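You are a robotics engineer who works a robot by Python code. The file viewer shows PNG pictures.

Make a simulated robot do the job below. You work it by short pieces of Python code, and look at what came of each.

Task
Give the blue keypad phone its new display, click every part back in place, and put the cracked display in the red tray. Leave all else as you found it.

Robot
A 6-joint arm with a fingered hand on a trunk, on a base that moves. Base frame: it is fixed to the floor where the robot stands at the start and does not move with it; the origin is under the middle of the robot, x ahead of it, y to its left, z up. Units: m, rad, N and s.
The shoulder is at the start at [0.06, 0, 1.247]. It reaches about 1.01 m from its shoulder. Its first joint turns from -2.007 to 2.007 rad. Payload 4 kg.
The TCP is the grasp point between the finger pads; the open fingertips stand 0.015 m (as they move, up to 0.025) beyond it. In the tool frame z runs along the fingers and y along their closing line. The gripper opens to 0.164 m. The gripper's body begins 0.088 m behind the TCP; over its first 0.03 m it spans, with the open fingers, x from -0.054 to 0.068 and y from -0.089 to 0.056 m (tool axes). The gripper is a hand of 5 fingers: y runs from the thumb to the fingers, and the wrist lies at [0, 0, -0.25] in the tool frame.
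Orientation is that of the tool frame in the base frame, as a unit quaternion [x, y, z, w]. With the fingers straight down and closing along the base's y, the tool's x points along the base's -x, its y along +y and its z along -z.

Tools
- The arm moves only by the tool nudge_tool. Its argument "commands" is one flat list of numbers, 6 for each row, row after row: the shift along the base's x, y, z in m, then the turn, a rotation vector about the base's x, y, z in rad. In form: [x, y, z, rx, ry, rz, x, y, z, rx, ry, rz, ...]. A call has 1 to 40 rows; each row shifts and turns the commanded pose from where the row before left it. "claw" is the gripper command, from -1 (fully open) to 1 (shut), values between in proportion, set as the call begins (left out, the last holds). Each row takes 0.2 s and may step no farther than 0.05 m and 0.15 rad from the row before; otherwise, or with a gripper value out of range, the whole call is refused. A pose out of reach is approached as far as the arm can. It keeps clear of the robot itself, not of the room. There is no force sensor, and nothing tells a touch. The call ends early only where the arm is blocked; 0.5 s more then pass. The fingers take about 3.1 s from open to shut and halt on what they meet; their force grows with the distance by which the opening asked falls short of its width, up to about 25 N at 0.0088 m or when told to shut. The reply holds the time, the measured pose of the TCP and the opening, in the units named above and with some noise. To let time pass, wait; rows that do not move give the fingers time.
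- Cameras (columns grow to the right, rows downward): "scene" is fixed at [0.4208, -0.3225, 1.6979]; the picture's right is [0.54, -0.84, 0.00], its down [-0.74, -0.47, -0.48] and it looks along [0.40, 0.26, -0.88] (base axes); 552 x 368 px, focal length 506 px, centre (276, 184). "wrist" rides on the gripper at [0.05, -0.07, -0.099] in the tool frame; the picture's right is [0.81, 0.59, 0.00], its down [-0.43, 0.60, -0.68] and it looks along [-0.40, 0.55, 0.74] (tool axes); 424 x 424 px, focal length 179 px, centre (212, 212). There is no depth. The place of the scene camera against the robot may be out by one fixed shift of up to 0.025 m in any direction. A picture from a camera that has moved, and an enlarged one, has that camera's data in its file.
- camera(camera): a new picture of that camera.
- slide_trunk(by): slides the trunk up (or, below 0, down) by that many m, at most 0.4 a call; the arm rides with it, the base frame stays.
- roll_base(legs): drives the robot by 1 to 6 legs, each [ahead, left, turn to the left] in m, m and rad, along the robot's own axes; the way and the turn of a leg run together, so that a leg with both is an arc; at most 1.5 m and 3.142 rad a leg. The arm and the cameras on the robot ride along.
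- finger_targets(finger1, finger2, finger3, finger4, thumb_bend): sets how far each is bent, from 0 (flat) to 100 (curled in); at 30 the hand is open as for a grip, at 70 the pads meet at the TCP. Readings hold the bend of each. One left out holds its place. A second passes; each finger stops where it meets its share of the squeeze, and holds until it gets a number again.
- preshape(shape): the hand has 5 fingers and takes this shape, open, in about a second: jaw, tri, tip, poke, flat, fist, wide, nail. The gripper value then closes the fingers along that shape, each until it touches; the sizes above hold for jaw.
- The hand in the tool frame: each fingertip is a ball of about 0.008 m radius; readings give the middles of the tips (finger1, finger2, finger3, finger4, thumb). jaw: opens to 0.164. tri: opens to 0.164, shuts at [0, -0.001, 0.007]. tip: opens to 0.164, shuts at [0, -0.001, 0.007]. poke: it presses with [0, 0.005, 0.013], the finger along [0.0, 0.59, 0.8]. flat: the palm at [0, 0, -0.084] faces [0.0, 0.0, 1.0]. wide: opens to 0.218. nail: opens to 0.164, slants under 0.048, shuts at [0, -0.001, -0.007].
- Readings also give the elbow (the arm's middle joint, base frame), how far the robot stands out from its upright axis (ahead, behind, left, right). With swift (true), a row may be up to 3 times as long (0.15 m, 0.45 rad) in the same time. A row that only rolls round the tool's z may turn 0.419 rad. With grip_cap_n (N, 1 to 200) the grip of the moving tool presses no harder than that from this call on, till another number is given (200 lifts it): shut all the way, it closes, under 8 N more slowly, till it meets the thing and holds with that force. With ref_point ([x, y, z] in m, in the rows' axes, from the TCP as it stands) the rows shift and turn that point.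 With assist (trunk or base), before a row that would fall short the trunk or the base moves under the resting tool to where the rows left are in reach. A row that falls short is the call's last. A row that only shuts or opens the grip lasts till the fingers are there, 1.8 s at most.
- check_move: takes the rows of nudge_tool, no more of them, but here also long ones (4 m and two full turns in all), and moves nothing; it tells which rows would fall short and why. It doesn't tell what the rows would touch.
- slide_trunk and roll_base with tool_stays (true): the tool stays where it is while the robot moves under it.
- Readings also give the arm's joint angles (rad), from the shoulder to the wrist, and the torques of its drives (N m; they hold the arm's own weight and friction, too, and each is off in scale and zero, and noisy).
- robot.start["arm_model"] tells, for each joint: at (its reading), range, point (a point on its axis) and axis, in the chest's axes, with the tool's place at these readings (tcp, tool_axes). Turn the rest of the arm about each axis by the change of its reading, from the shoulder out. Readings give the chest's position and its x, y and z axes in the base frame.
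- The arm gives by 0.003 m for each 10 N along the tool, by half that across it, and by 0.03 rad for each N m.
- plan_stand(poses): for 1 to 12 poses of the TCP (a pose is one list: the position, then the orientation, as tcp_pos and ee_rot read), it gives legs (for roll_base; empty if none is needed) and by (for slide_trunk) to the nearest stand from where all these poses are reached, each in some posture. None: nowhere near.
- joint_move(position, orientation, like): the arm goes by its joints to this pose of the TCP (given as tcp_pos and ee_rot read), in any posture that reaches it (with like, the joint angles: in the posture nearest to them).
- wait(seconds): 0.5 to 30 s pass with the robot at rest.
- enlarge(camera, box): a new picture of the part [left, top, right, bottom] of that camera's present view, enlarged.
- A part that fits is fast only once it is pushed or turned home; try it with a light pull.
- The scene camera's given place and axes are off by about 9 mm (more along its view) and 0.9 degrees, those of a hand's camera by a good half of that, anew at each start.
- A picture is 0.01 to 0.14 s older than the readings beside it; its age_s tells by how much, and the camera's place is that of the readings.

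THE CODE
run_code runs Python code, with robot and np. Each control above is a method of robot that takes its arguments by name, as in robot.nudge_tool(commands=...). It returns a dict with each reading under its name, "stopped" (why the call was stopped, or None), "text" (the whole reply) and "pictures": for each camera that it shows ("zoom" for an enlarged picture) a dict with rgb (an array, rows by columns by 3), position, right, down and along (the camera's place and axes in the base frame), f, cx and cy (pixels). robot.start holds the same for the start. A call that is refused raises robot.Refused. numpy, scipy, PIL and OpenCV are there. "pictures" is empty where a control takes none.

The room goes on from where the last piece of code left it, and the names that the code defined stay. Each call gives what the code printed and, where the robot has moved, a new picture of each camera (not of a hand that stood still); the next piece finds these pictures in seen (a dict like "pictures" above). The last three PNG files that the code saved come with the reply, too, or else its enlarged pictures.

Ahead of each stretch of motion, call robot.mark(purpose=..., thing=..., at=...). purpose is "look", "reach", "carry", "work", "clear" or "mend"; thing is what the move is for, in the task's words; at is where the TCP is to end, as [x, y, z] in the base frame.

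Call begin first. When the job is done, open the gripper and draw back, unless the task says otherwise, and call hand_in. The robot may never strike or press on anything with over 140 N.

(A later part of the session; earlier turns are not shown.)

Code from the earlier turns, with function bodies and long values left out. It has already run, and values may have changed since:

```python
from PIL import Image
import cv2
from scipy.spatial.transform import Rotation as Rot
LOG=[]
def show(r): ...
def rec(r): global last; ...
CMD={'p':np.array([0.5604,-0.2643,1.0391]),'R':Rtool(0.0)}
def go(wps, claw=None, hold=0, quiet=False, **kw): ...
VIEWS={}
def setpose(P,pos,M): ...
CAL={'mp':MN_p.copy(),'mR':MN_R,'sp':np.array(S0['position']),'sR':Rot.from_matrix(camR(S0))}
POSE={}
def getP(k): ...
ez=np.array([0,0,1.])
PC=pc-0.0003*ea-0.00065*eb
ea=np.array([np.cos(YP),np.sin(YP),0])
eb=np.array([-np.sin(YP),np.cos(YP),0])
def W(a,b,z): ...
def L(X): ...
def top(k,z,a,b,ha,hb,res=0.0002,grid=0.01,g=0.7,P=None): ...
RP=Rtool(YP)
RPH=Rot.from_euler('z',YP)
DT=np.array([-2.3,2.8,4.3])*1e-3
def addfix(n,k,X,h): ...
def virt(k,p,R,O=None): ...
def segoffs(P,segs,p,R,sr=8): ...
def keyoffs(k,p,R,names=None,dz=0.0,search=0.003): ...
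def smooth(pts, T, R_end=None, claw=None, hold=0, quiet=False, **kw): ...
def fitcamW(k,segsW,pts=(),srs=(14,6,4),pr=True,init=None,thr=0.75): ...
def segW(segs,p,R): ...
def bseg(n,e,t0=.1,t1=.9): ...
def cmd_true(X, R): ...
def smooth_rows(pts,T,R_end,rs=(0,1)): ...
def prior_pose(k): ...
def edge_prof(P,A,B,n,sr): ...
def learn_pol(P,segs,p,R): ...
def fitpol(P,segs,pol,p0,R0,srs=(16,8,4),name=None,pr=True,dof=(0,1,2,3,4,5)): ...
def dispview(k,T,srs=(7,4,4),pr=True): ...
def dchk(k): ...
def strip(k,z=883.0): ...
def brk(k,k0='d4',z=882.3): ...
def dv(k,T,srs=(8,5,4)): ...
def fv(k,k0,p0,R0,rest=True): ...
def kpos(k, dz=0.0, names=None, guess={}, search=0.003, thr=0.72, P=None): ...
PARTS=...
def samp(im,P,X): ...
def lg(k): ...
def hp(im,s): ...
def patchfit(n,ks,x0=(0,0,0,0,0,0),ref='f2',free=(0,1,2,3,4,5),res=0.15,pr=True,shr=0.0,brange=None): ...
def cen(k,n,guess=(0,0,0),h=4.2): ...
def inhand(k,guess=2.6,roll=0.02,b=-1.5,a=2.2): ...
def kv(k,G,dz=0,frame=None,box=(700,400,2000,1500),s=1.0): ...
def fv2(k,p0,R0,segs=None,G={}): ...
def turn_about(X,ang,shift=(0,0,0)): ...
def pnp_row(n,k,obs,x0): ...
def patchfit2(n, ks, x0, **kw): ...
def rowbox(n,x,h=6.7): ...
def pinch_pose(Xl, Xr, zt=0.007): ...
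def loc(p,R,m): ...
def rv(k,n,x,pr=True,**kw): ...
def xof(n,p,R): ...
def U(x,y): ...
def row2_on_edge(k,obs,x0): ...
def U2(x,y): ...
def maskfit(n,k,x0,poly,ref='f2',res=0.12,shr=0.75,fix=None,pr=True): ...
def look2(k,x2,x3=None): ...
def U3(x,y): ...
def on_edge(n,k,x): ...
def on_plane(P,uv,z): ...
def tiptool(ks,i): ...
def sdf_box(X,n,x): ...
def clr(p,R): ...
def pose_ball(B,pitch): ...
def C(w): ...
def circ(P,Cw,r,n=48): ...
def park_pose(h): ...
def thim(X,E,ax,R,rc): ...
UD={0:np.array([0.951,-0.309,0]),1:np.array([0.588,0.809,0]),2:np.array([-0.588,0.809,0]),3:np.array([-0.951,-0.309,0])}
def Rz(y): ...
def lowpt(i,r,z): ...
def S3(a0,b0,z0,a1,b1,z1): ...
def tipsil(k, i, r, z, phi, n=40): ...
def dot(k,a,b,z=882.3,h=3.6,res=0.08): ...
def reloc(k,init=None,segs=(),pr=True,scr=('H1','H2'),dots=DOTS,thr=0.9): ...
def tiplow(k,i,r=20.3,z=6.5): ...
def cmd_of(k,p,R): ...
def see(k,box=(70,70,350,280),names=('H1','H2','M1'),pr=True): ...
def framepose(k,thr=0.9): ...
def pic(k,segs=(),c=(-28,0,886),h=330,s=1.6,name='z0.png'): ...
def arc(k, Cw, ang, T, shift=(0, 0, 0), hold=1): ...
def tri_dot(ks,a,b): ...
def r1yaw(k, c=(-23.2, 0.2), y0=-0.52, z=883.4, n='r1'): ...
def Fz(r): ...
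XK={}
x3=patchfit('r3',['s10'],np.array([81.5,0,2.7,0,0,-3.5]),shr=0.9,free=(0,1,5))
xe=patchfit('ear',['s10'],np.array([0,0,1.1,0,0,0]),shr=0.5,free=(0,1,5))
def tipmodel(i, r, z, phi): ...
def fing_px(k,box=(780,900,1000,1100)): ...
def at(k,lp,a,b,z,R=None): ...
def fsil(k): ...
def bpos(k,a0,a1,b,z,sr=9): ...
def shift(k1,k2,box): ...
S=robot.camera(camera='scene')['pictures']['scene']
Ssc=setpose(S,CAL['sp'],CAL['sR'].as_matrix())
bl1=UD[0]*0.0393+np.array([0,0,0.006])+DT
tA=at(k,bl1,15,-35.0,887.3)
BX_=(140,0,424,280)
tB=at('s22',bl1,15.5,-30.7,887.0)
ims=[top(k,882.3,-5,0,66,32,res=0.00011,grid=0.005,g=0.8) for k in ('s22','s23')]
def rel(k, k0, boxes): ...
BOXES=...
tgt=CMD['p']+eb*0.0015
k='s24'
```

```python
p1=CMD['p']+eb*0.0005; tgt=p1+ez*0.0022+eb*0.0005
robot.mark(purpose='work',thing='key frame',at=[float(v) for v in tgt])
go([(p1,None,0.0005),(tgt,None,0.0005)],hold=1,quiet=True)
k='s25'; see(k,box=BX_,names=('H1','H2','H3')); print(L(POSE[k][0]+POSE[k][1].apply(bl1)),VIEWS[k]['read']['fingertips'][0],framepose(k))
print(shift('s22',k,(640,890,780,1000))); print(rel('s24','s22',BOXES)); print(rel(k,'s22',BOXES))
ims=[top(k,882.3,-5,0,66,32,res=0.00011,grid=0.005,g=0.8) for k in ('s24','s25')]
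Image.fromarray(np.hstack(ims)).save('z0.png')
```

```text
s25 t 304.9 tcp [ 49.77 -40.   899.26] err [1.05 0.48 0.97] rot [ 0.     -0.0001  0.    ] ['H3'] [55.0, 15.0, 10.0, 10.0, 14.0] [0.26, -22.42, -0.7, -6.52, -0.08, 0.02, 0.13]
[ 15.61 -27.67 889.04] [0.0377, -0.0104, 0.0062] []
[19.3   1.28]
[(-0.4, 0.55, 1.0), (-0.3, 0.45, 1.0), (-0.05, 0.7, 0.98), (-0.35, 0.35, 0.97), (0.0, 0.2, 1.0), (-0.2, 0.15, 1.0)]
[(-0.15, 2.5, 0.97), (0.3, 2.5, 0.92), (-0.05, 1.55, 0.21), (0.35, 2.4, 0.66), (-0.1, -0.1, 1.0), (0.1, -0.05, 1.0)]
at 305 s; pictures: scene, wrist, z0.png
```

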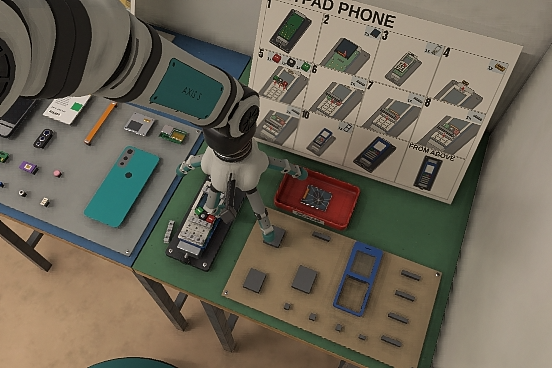

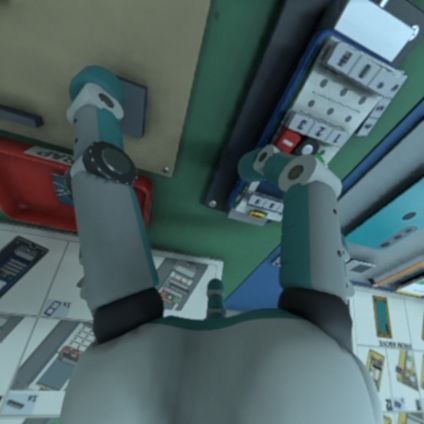

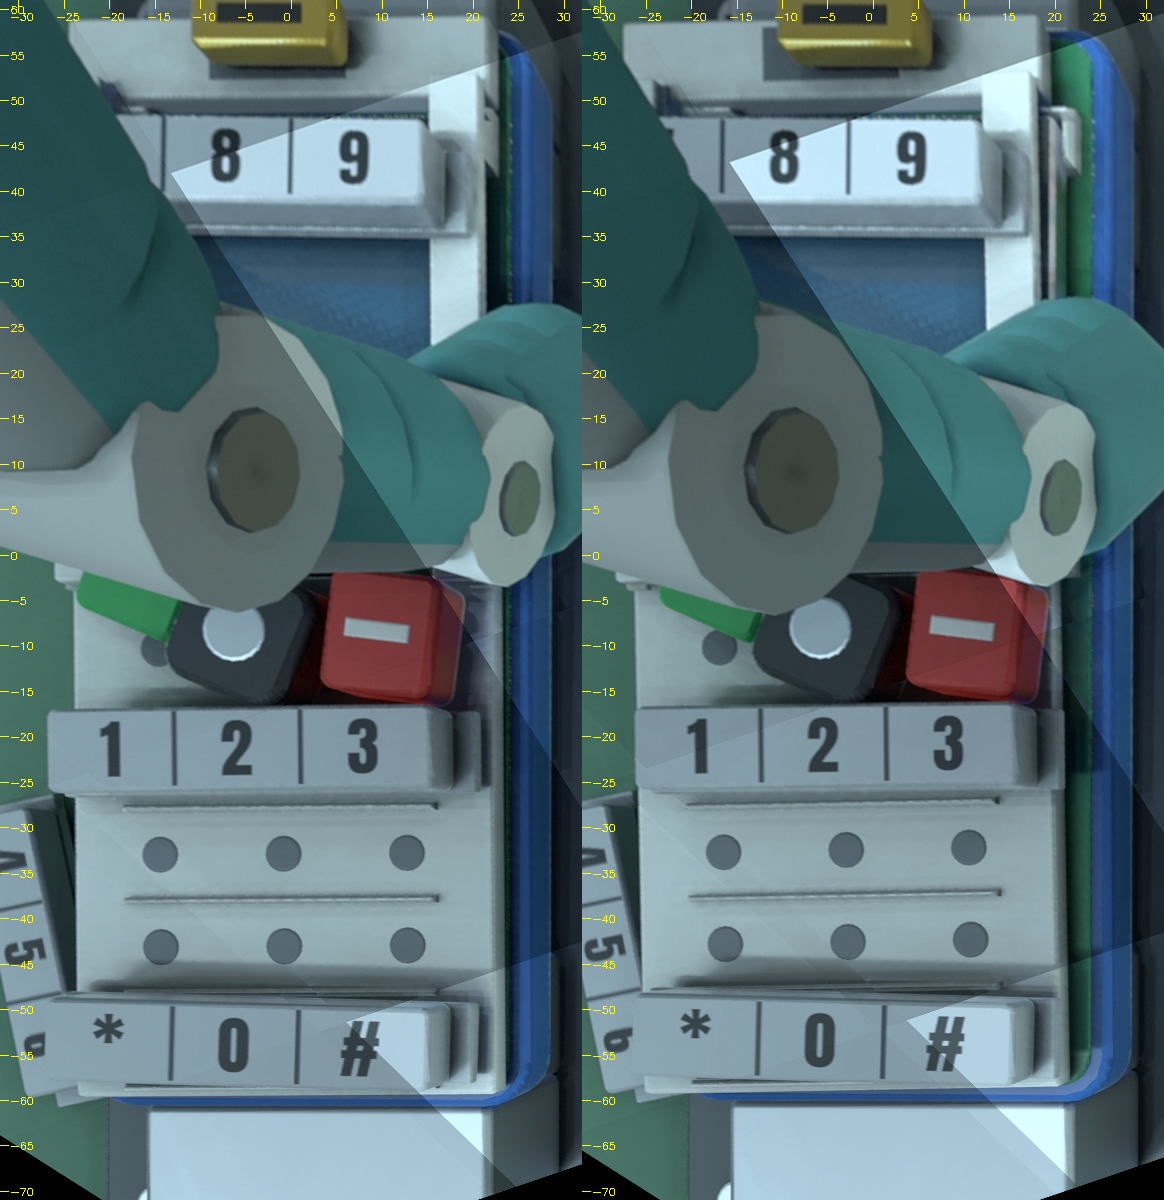

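```python
k='s25'
bl3=UD[2]*0.0385+np.array([0,0,0.0063])+DT
up=CMD['p']-eb*0.008+ez*0.030
tgt=at('s17',bl3,1.0,40.0,897.0)
robot.mark(purpose='mend',thing='key frame',at=[float(v) for v in tgt])
go([(CMD['p']-eb*0.006,None,0.0015)],quiet=True,grip_cap_n=2)
smooth([up],0.8,quiet=True,grip_cap_n=25)
rec(robot.finger_targets(finger1=10,finger3=55))
r=smooth([(up+tgt)/2+ez*0.014,tgt+ez*0.008,tgt],3.0,hold=1,quiet=True); print(r['bend'],r['fingertips'])
k='s26'; see(k,names=('H1','H2','H3')); print(L(POSE[k][0]+POSE[k][1].apply(bl3)))
print(bpos(k,-42,-30,25.5,882.3,sr=14),bpos(k,10,28,26.3,885,sr=14),bpos(k,8,28,-14.4,885,sr=14))
Image.fromarray(top(k,885,-3,0,66,34,res=0.00011,grid=0.005,g=0.8)).save('z0.png')
```

```text
[10.0, 15.0, 55.0, 10.0, 31.0] [[0.1093, -0.0349, -0.0076], [0.0642, 0.0876, -0.0047], [-0.0236, 0.031, 0.0071], [-0.1089, -0.0346, -0.0076], [0.0, -0.0957, 0.0025]]
s26 t 311.9 tcp [-39.85  27.35 906.87] err [0.   0.42 0.23] rot [ 0.0001  0.     -0.0002] ['H1', 'H2'] [10.0, 15.0, 55.0, 10.0, 31.0] [0.41, -18.39, -0.67, -4.47, -0.17, -0.02, 0.17]
[ -0.03  40.94 896.1 ]
(0.29, 0.07) (0.51, 0.11) (0.64, 0.14)
at 312 s; pictures: scene, wrist, z0.png
```

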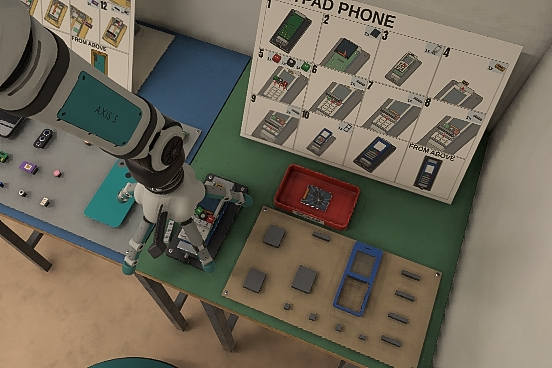

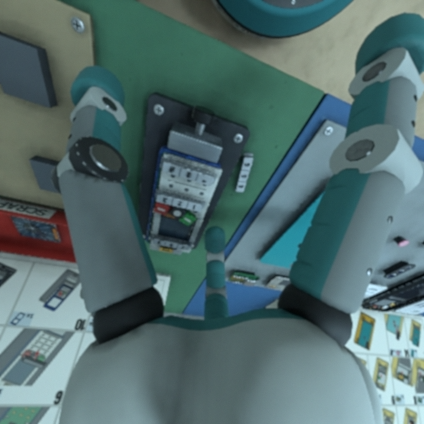

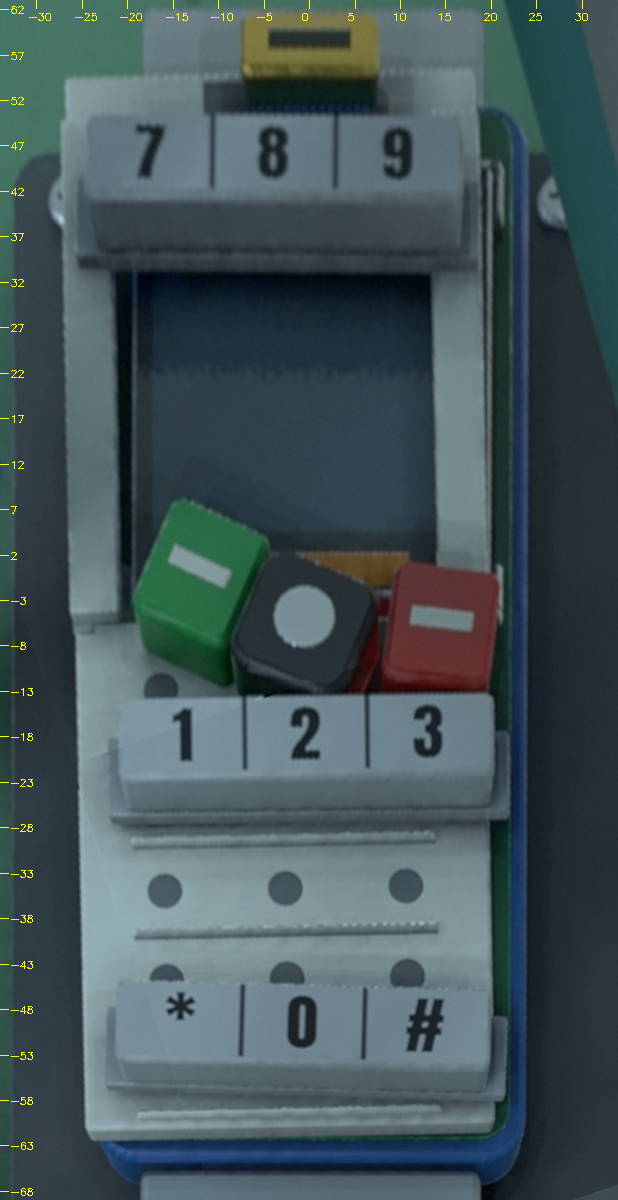

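```python
def fpose(k,g=(0,0),z=0.0,sr=10):
    # frame's sideways offset along its length from edges (guess g: offset, yaw)
    o=[]
    for a0,a1,b,zz in [(-44,-30,23,882.3),(-44,-30,-23,882.3),(12,28,-17.8,885),(12,28,22.8,885)]:
        am=(a0+a1)/2; gb=g[0]+g[1]*am; r=bpos(k,a0,a1,b+gb,zz+z,sr=sr); o.append((am,None if r is None else round(r[0]+gb,2),None if r is None else r[1]))
    return o
k='s26'
tA=at(k,bl3,3,36.5,887.6); tB=at(k,bl3,3,31.9,887.6)
robot.mark(purpose='mend',thing='key frame',at=[float(v) for v in tB])
smooth([tA+eb*0.001+ez*0.003,tA],1.0,quiet=True,grip_cap_n=2)
go([(tB,None,0.0007)],hold=1,quiet=True)
k='s27'; see(k,names=('H1','H2','H3')); print(L(POSE[k][0]+POSE[k][1].apply(bl3)),VIEWS[k]['read']['fingertips'][2],fsil(k),fsil('s26'))
print(framepose(k),fpose(k,(1,0.01),sr=14))
Image.fromarray(top(k,885,-3,0,66,34,res=0.00011,grid=0.005,g=0.8)).save('z0.png')
```

```text
s27 t 315.2 tcp [-36.86  17.66 897.61] err [-0.09  0.6   0.22] rot [0.0006 0.0018 0.0006] ['H1', 'H2', 'H3'] [10.0, 15.0, 55.0, 10.0, 26.0] [-0.27, -19.72, -0.7, -4.91, -0.16, 0.15, 0.19]
[  2.96  31.3  886.89] [-0.0236, 0.031, 0.0071] (np.float64(807.0), np.float64(932.0)) (np.float64(808.0), np.float64(950.0))
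(array([-0.061,  0.122,  0.004]), 3, array([-32.9 ,   0.  ,  -0.06,   0.  ])) [(-37.0, -0.04, 0.02), (-37.0, -0.19, 0.01), (20.0, 0.4, 0.04), (20.0, 0.27, 0.06)]
at 315 s; pictures: scene, wrist, z0.png
```

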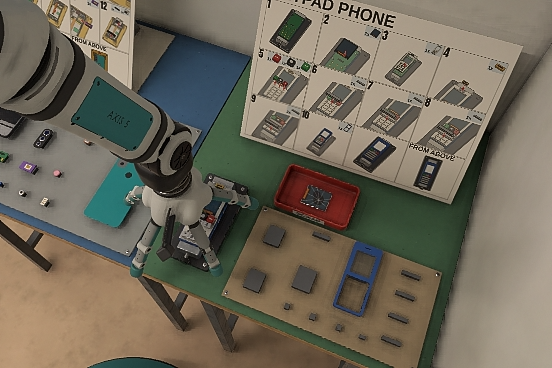

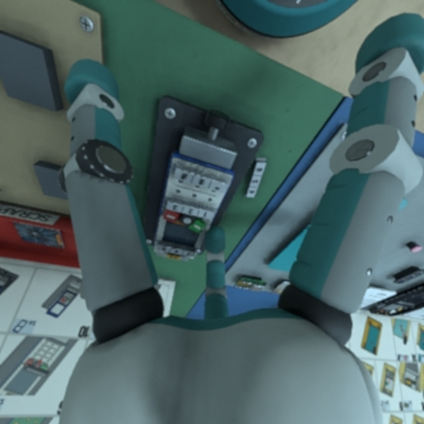

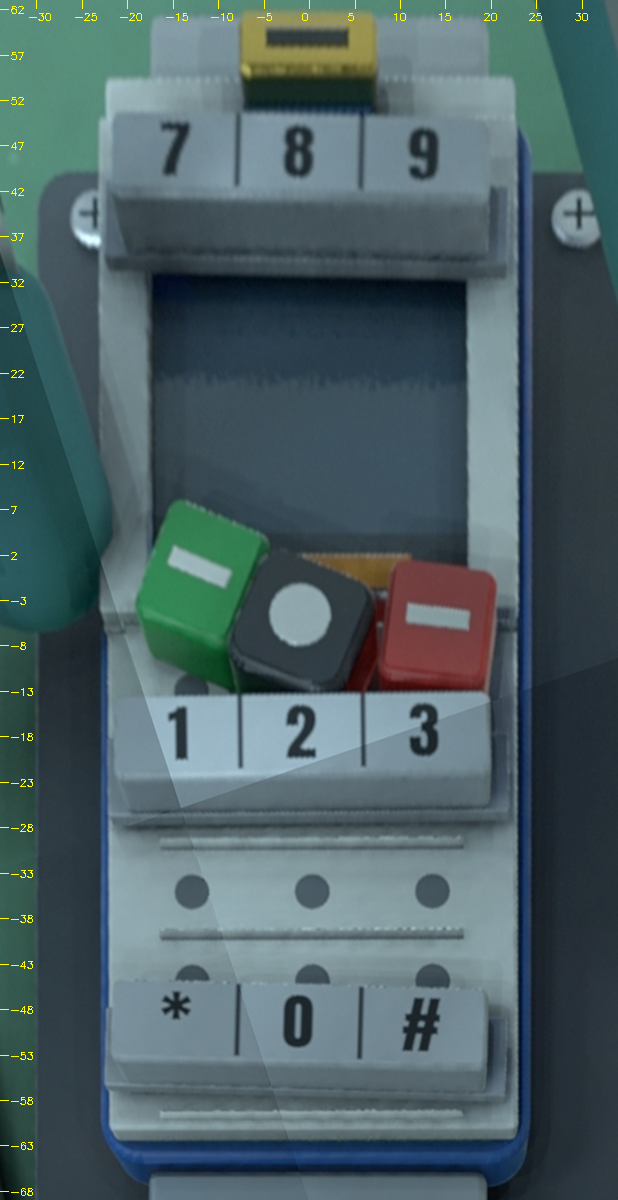

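```python
def keyfit(k,n,x0,z,pr=True):
    # place and yaw of a key from its top outline and its mark
    a,b,z0,_,_=PARTS[n]; ha,hb,e={'green':(6.1,5.15,3.2),'red':(6.1,5.15,3.2),'black':(6.5,6.2,3.0)}[n]
    x=patchfit(n,[k],np.array([x0[0],x0[1],z,0,0,x0[5]]),shr=0.9,free=(0,1,5) if n!='black' else (0,1),pr=False)
    if n=='black':
        best=None
        for th in np.arange(-0.7,0.71,0.004):
            R=RPH*Rot.from_rotvec([0,0,th]); p=W(a+x[0],b+x[1],z0+z-0.3); s=0
            for nrm,tan,h in (((1,0),(0,1),ha),((-1,0),(0,1),ha),((0,1),(1,0),hb),((0,-1),(1,0),hb)):
                t=np.linspace(-e,e,25)[:,None,None]; d=np.arange(h-1.0,h+0.7,0.08)[None,:,None]
                M=(np.r_[nrm,0]*d+np.r_[tan,0]*t)*1e-3; I=samp(lg(k),getP(k),p+R.apply(M.reshape(-1,3)).reshape(M.shape))
                s+=(np.diff(I.mean(0))**2).sum()
            if best is None or s>best[0]: best=(s,th)
        x[5]=best[1]*100
    if pr: print(' ',n,np.round(x[[0,1,2,5]],2))
    return x
k='s27'
XK['green']=keyfit(k,'green',XK['green'],0.2); XK['black']=keyfit(k,'black',XK['black'],1.15); XK['red']=keyfit(k,'red',XK['red'],1.1)
g=np.array([-10.2+XK['green'][0],14+XK['green'][1]]); th=XK['green'][5]*0.01; ex=np.array([np.cos(th),np.sin(th)]); ey=np.array([-np.sin(th),np.cos(th)])
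A_=g+16.2*ex+2.0*ey; B_=np.array([6.2,12.8]); print(A_)
tA=at(k,bl3,A_[0],A_[1],894.4); tB=at(k,bl3,B_[0],B_[1],894.6)
robot.mark(purpose='mend',thing='green key',at=[float(v) for v in tB])
go([(CMD['p']+eb*0.002,None,0.001)],quiet=True)
smooth([at(k,bl3,7,33,900),at(k,bl3,13,20,902),tA+ez*0.004,tA],2.4,quiet=True)
go([(tB,None,0.0009)],hold=1,quiet=True)
k='s28'; see(k,names=('H1','H2')); print(L(POSE[k][0]+POSE[k][1].apply(bl3)),VIEWS[k]['read']['fingertips'][2],fsil(k))
Image.fromarray(top(k,890.1,-10,0,22,28,res=0.00005,grid=0.005,g=0.8)).save('z0.png')
```

```text
green [  6.23  -3.04   0.2  -40.43]
  black [  0.28   0.1    1.15 -36.8 ]
  red [  0.21  -0.2    1.1  -11.94]
[11.70701836  6.42358312]
s28 t 320.8 tcp [-34.21  -0.57 906.07] err [ 0.34 -0.07  0.38] rot [-0.0001  0.      0.0003] ['H1', 'H2'] [10.0, 15.0, 55.0, 10.0, 26.0] [-0.06, -19.35, -0.66, -4.44, -0.17, 0.02, 0.18]
[  5.64  13.04 895.42] [-0.0236, 0.031, 0.0071] (np.float64(809.0), np.float64(932.0))
at 321 s; pictures: scene, wrist, z0.png
```

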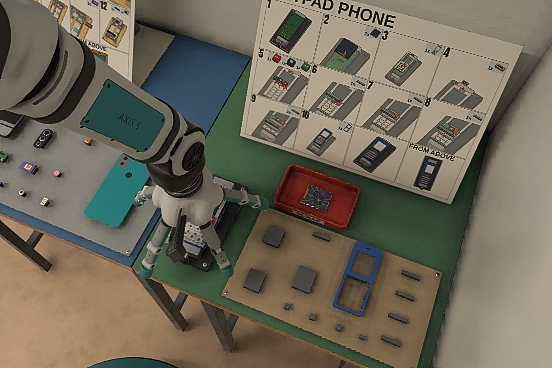

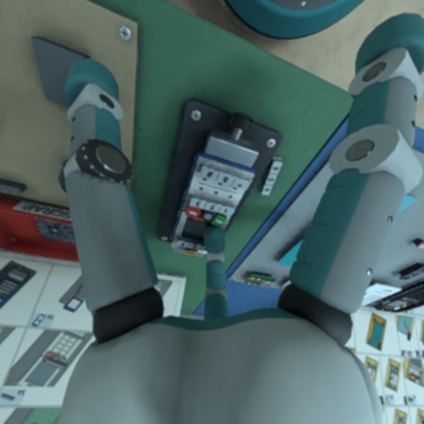

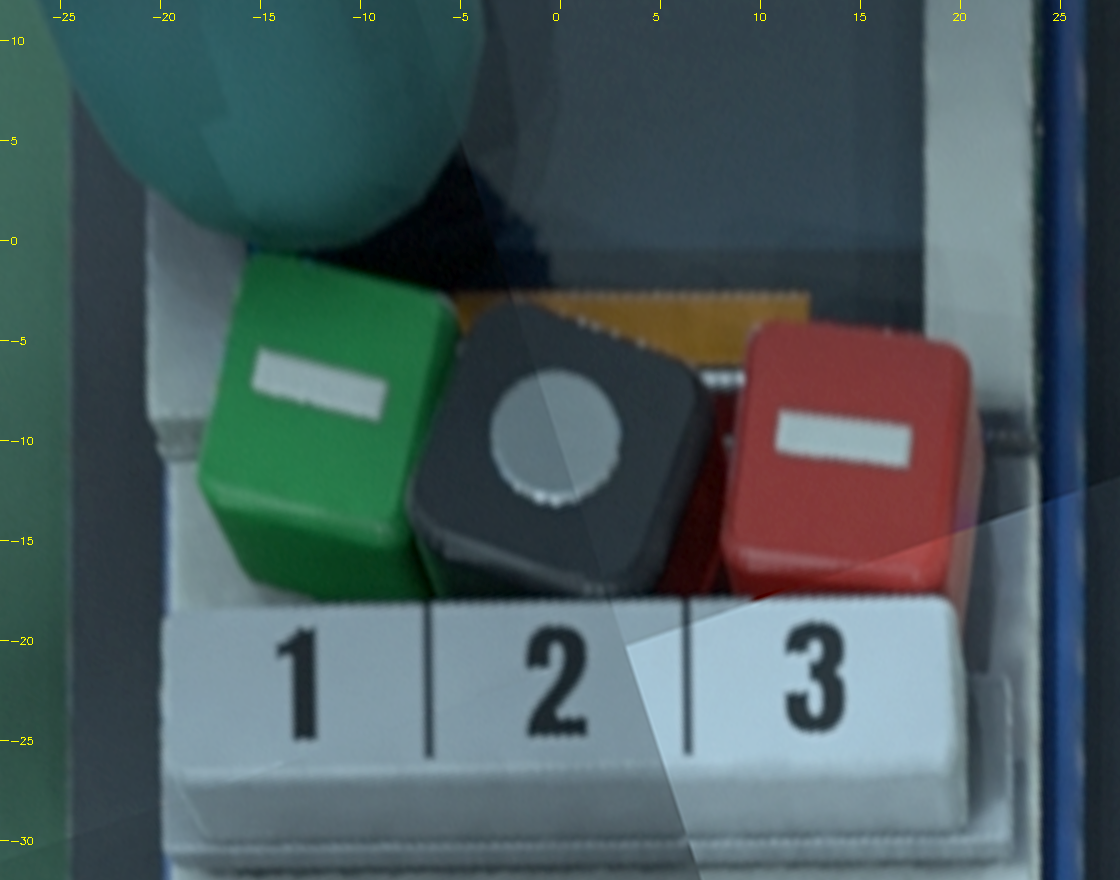

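```python
def keys(k,zg=1.1):
    XK['green']=keyfit(k,'green',XK['green'],zg); XK['black']=keyfit(k,'black',XK['black'],1.15); XK['red']=keyfit(k,'red',XK['red'],1.1)
def kview(k,prev=None):
    see(k,names=('H1','H2')); print('ball',L(POSE[k][0]+POSE[k][1].apply(bl3)),VIEWS[k]['read']['fingertips'][2],fsil(k))
    Image.fromarray(top(k,890.1,-10,0,18,26,res=0.00005,grid=0.005,g=0.8)).save('z0.png')
XK['green']=np.array([2.0,-1.8,0,0,0,-26.]); keys('s28',0.0)
tB=at('s28',bl3,4.1,14.7,895.0)
robot.mark(purpose='mend',thing='green key',at=[float(v) for v in tB])
go([(tB,None,0.0006)],hold=1,quiet=True)
kview('s29'); XK['green']=np.array([0.5,-0.5,0,0,0,-20.]); keys('s29')
```

```text
green [  3.96  -1.63   0.   -25.7 ]
  black [  0.2    0.06   1.15 -32.4 ]
  red [  0.3   -0.16   1.1  -12.16]
s29 t 321.9 tcp [-35.32   0.77 905.67] err [0.55 0.97 0.02] rot [ 0.0001 -0.     -0.0001] ['H1', 'H2'] [10.0, 15.0, 55.0, 10.0, 26.0] [0.4, -18.61, -0.39, -3.9, -0.07, 0.16, 0.11]
ball [  4.53  14.37 895.02] [-0.0236, 0.031, 0.0071] (np.float64(808.0), np.float64(931.0))
  green [  1.82  -1.67   1.1  -20.4 ]
  black [  0.23   0.     1.15 -30.4 ]
  red [  0.28  -0.16   1.1  -11.68]
at 323 s; pictures: scene, wrist, z0.png
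```

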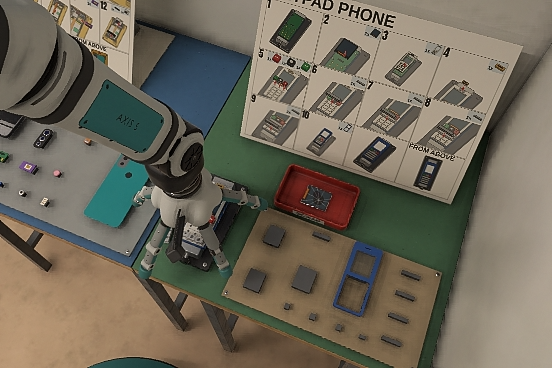

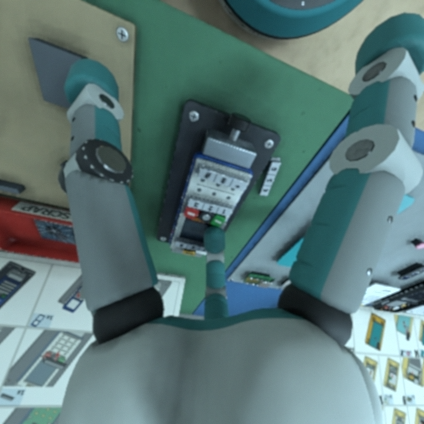

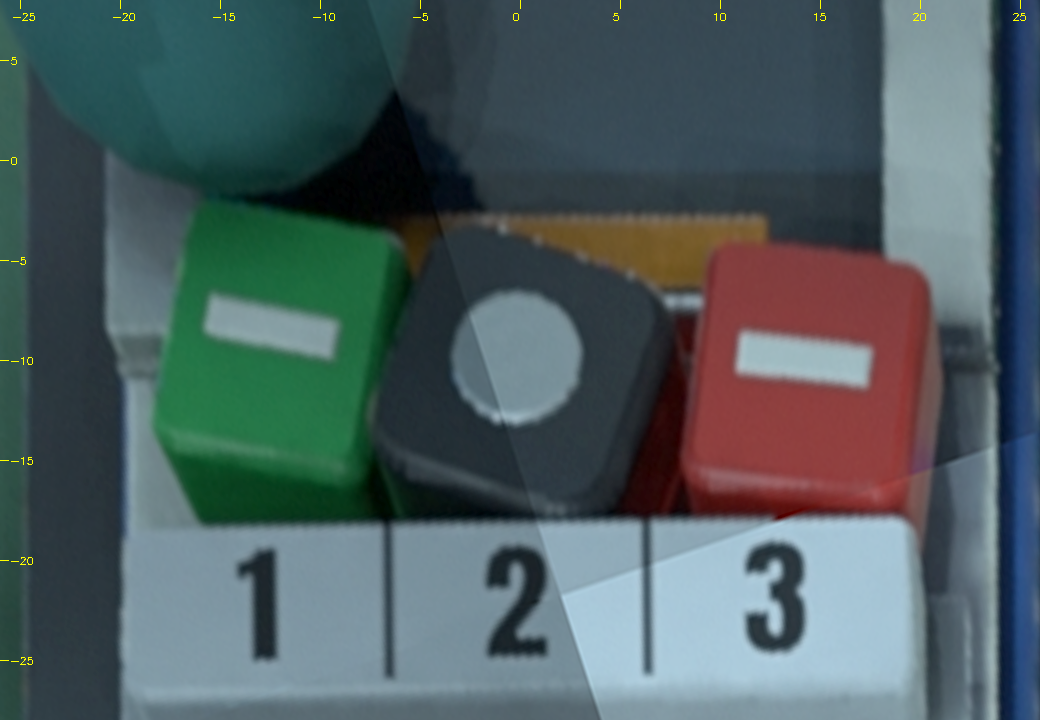

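```python
tB=CMD['p']+RPH.apply(np.array([-2.4,1.2,-0.2])*1e-3)
robot.mark(purpose='mend',thing='green key',at=[float(v) for v in tB])
go([(tB,None,0.0006)],hold=1,quiet=True)
kview('s30'); XK['green']=np.array([0.2,-0.5,0,0,0,-10.]); keys('s30')
```

```text
s30 t 324.7 tcp [-37.58   1.38 905.98] err [-0.22 -0.2  -0.15] rot [-0.      0.      0.0001] ['H1', 'H2'] [10.0, 15.0, 55.0, 10.0, 26.0] [0.39, -18.76, -0.63, -5.49, -0.11, 0.09, 0.16]
ball [  2.24  14.98 895.21] [-0.0236, 0.031, 0.0071] (np.float64(808.0), np.float64(931.0))
  green [ -0.52  -1.53   1.1  -17.56]
  black [  0.21  -0.1    1.15 -27.6 ]
  red [  0.25  -0.15   1.1  -11.54]
at 325 s; pictures: scene, wrist, z0.png
```

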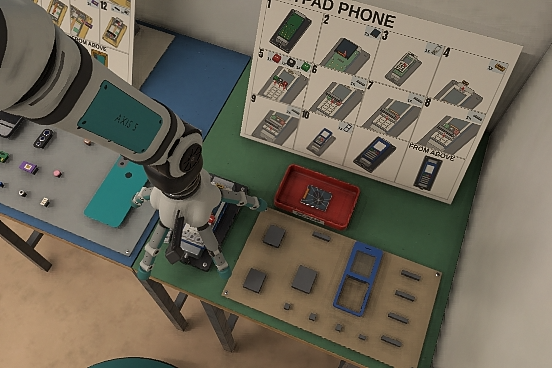

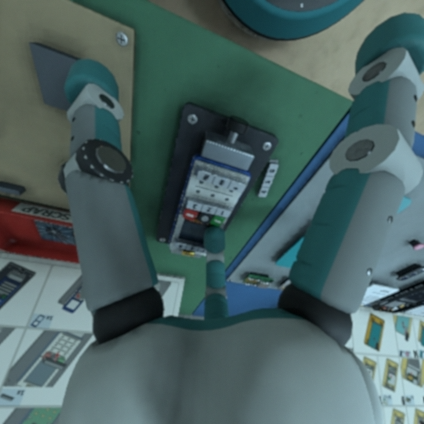

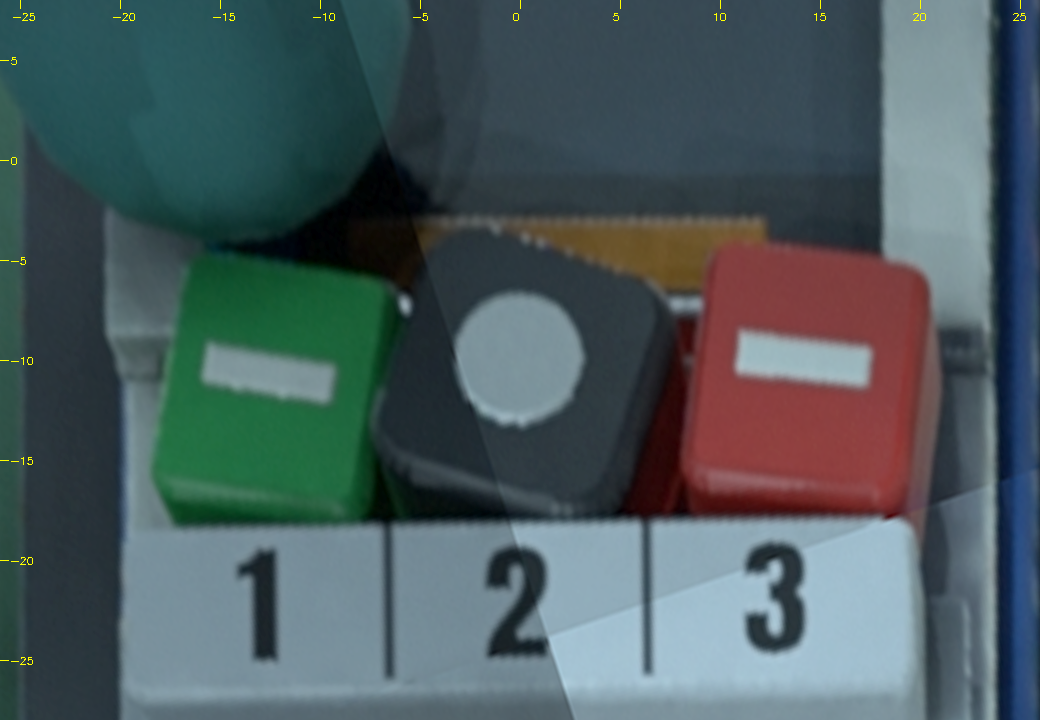

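```python
k='s30'; x4=patchfit('r4',[k],np.array([0.6,0.3,1.05,0,0,-2.8]),shr=0.9,free=(0,1,5)); x1=patchfit('r1',[k],np.array([0.6,0.2,1.05,0,0,1.9]),shr=0.9,free=(0,1,5))
x2=patchfit('r2',['s10','s17','s27','s30'],np.array([-15.5,53.5,-32.5,0,0,-136.3]),shr=0.9); print(L(rowbox('r2',x2)[0]))
print(bpos('s27',-70,-20,41.7,856,sr=12))
tA=at(k,bl3,-37.3,15.5,893.6); tB=at(k,bl3,-39.9,15.5,893.6)
robot.mark(purpose='mend',thing='key row *-0-#',at=[float(v) for v in tB])
go([(CMD['p']+ea*0.002+ez*0.001,None,0.001)],quiet=True)
smooth([at(k,bl3,4,15,902),at(k,bl3,-18,15,904),tA+ez*0.007,tA],2.4,quiet=True)
go([(tB,None,0.0007)],hold=1,quiet=True)
k='s31'; see(k,names=('H1','H2')); print('ball',L(POSE[k][0]+POSE[k][1].apply(bl3)))
x4=patchfit('r4',[k],x4,shr=0.9,free=(0,1,5))
Image.fromarray(top(k,890.1,-35,0,30,28,res=0.00006,grid=0.005,g=0.8)).save('z0.png')
```

```text
r4 ['s30'] [ 0.57  0.43  1.05  0.    0.   -2.51] rms 0.2
r1 ['s30'] [0.65 0.15 1.05 0.   0.   1.67] rms 0.2
r2 ['s10', 's17', 's27', 's30'] [ -12.6    55.98  -37.5    -0.59   -0.76 -136.37] rms 0.67
[-45.5   55.98 851.5 ]
(-0.22, 0.25)
s31 t 329.1 tcp [-79.92   2.31 904.27] err [-0.37  0.32 -0.05] rot [ 0.  0. -0.] ['H1', 'H2'] [10.0, 15.0, 55.0, 10.0, 26.0] [0.36, -15.84, -0.32, -3.07, -0.26, 0.44, 0.21]
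ball [-40.01  15.82 893.74]
r4 ['s31'] [ 0.55  0.43  1.05  0.    0.   -2.39] rms 0.24
at 329 s; pictures: scene, wrist, z0.png
```

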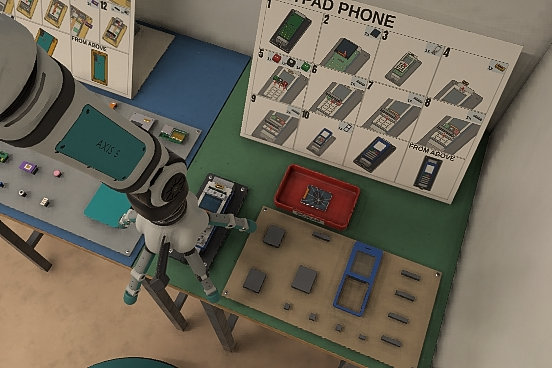

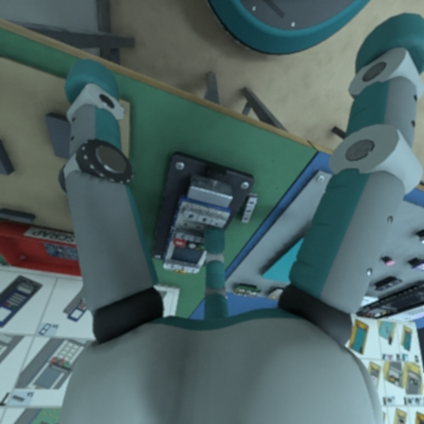

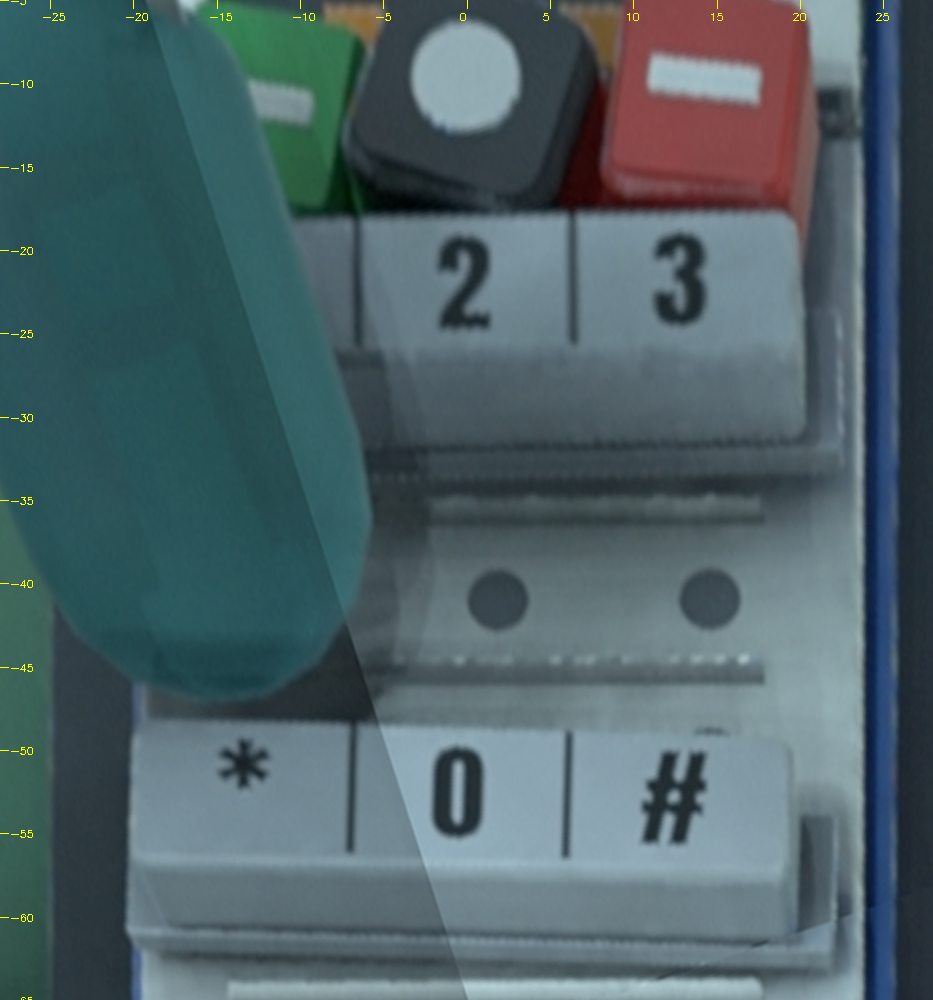

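```python
tB=CMD['p']-ea*0.0014
robot.mark(purpose='mend',thing='key row *-0-#',at=[float(v) for v in tB])
go([(tB,None,0.0005)],hold=1,quiet=True)
k='s32'; see(k,names=('H1','H2')); print('ball',L(POSE[k][0]+POSE[k][1].apply(bl3)))
x4=patchfit('r4',[k],x4,shr=0.9,free=(0,1,5))
for kk in ('s1','s3','s10','s12','s26','s27','s30','s32'):
    patchfit('r2',[kk],np.array([-12.9,55.5,-37.5,0,0,-136.3]),shr=0.9,free=(0,1,5))
x2=patchfit('r2',['s3','s12','s26','s32'],np.array([-12.9,55.5,-37.5,0,0,-136.3]),shr=0.9)
ims=[top(kk,851.5,-50,68,50,40,res=0.00012,grid=0.01,g=0.7) for kk in ('s26','s32')]
Image.fromarray(np.hstack(ims)).save('z0.png')
```

```text
s32 t 330.2 tcp [-81.78   2.27 903.37] err [-0.46  0.17 -0.26] rot [-0.0004  0.      0.0007] ['H1', 'H2'] [10.0, 15.0, 55.0, 10.0, 26.0] [0.31, -16.65, -0.63, -4.23, -0.25, 0.12, 0.13]
ball [-41.95  15.83 892.58]
r4 ['s32'] [-0.01  0.35  1.05  0.    0.    0.52] rms 0.24
r2 ['s1'] [ -12.53   56.01  -37.5     0.      0.   -136.39] rms 0.17
r2 ['s3'] [ -12.51   55.99  -37.5     0.      0.   -136.25] rms 0.2
r2 ['s10'] [ -12.62   55.96  -37.5     0.      0.   -136.33] rms 0.23
r2 ['s12'] [ -12.65   56.04  -37.5     0.      0.   -136.24] rms 0.28
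r2 ['s26'] [ -12.58   55.97  -37.5     0.      0.   -136.33] rms 0.14
r2 ['s27'] [ -12.6    55.99  -37.5     0.      0.   -136.26] rms 0.13
r2 ['s30'] [ -12.59   55.97  -37.5     0.      0.   -136.3 ] rms 0.16
r2 ['s32'] [ -12.54   55.96  -37.5     0.      0.   -136.43] rms 0.25
r2 ['s3', 's12', 's26', 's32'] [ -12.5    56.04  -37.61   -0.25   -0.64 -136.41] rms 0.24
at 330 s; pictures: scene, wrist, z0.png
```

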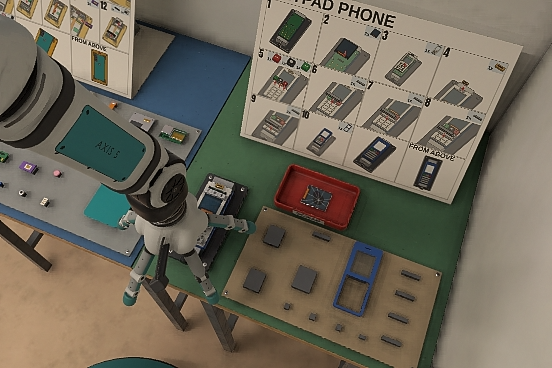

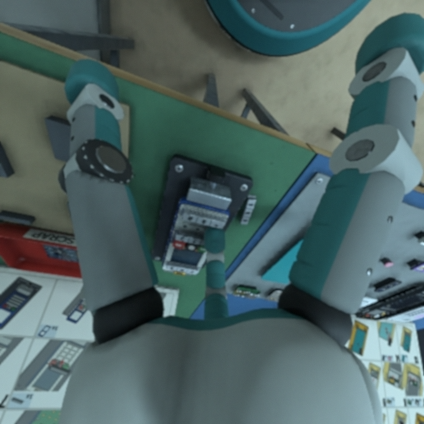

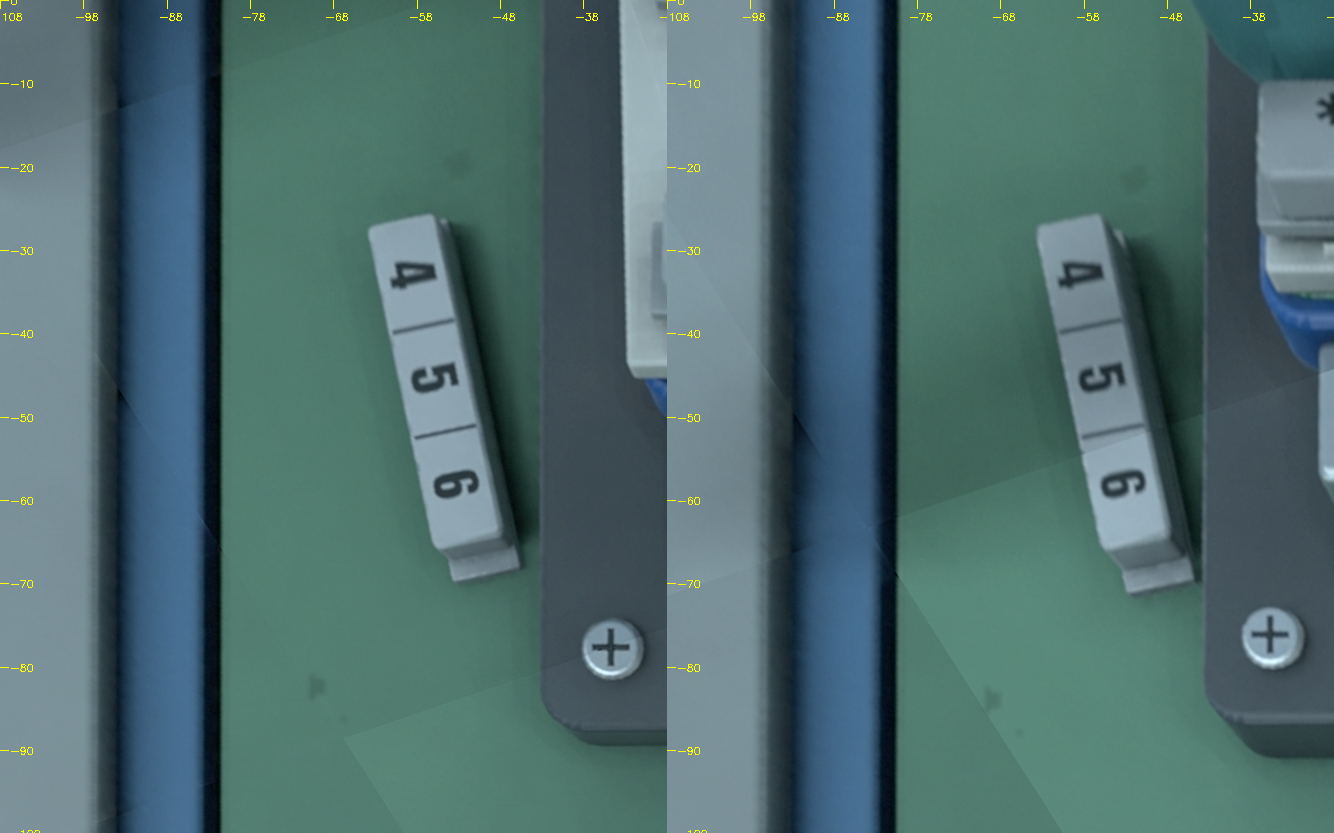

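```python
import inspect
print(PARTS); print(DT, bl3, bl1, PC, ea, eb, RP.as_quat(), RPH.as_quat())
print(CMD['p'],CMD['R'].as_quat()); show(LOG[-1])
print(x1,x2,x3,x4,xe,XK)
```

```text
{'red': (-10.2, -14, 889.1, 5.6, 5.4), 'black': (-10.2, 0, 889.1, 5.6, 5.4), 'green': (-10.2, 14, 889.1, 5.6, 5.4), 'r1': (-22.9, 0, 889.0, 4.6, 20.2), 'r2': (-32.9, 0, 889.0, 4.6, 20.2), 'r3': (-42.9, 0, 889.0, 4.6, 20.2), 'r4': (-52.9, 0, 889.0, 4.6, 20.2), 'ear': (54.85, -0.37, 885.9, 2.2, 6.5)}
[-0.0023  0.0028  0.0043] [-0.024938   0.0339465  0.0106   ] [ 0.0350743 -0.0093437  0.0103   ] [ 0.67855415 -0.00089059  0.        ] [0.9826128  0.18566662 0.        ] [-0.18566662  0.9826128   0.        ] [-0.09323949  0.99564371  0.          0.        ] [0.         0.         0.09323949 0.99564371]
[ 0.60164755 -0.01620957  0.90398236] [ 0.20955994  0.9777958  -0.         -0.        ]
t 330.2 tcp [0.5998, -0.0162, 0.9043] rot [0.21, 0.978, -0.001, -0.002] gap 0.1121 stopped None
 tips [[0.1093, -0.0349, -0.0076], [0.0642, 0.0876, -0.0047], [-0.0232, 0.0313, 0.0071], [-0.1089, -0.0346, -0.0076], [0.0001, -0.1003, 0.0029]] bend [10.0, 15.0, 55.0, 10.0, 26.0]
 q [0.042, 0.553, 0.0, 2.272, -0.002, 0.316, -1.189] tau [0.31, -16.65, -0.63, -4.23, -0.25, 0.12, 0.13] chest [0.16, 0.0021, 1.2469] base [0.1594, 0.001, 0.001]
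[0.64601199 0.14578491 1.05       0.         0.         1.66765377] [ -12.50229656   56.04497738  -37.6062788    -0.24771017   -0.64429247 -136.41117441] [80.07235067 -0.71910214  2.7         0.          0.         -2.67321284] [-0.00656995  0.35138465  1.05        0.          0.          0.51900304] [ 0.20241769 -0.18281153  1.1         0.          0.         -0.46671036] {'red': array([  0.25499146,  -0.15485979,   1.1       ,   0.        ,   0.        , -11.5448209 ]), 'black': array([  0.2122469 ,  -0.09930475,   1.15      ,   0.        ,   0.        , -27.6       ]), 'green': array([ -0.5173837 ,  -1.52784042,   1.1       ,   0.        ,   0.        , -17.55913616])}
at 330 s; pictures: none, as the robot has not moved
```

```python
r=robot.camera(camera='wrist'); Image.fromarray(r['pictures']['wrist']['rgb']).resize((1060,1060),Image.BICUBIC).save('z0.png')
r=robot.camera(camera='scene'); Image.fromarray(r['pictures']['scene']['rgb']).resize((1104,736),Image.BICUBIC).save('z1.png')
Image.fromarray(top('s32',889,-10,20,80,70,res=0.00015,grid=0.01)).save('z2.png')
```

```text
at 330 s; pictures: z0.png, z1.png, z2.png
```

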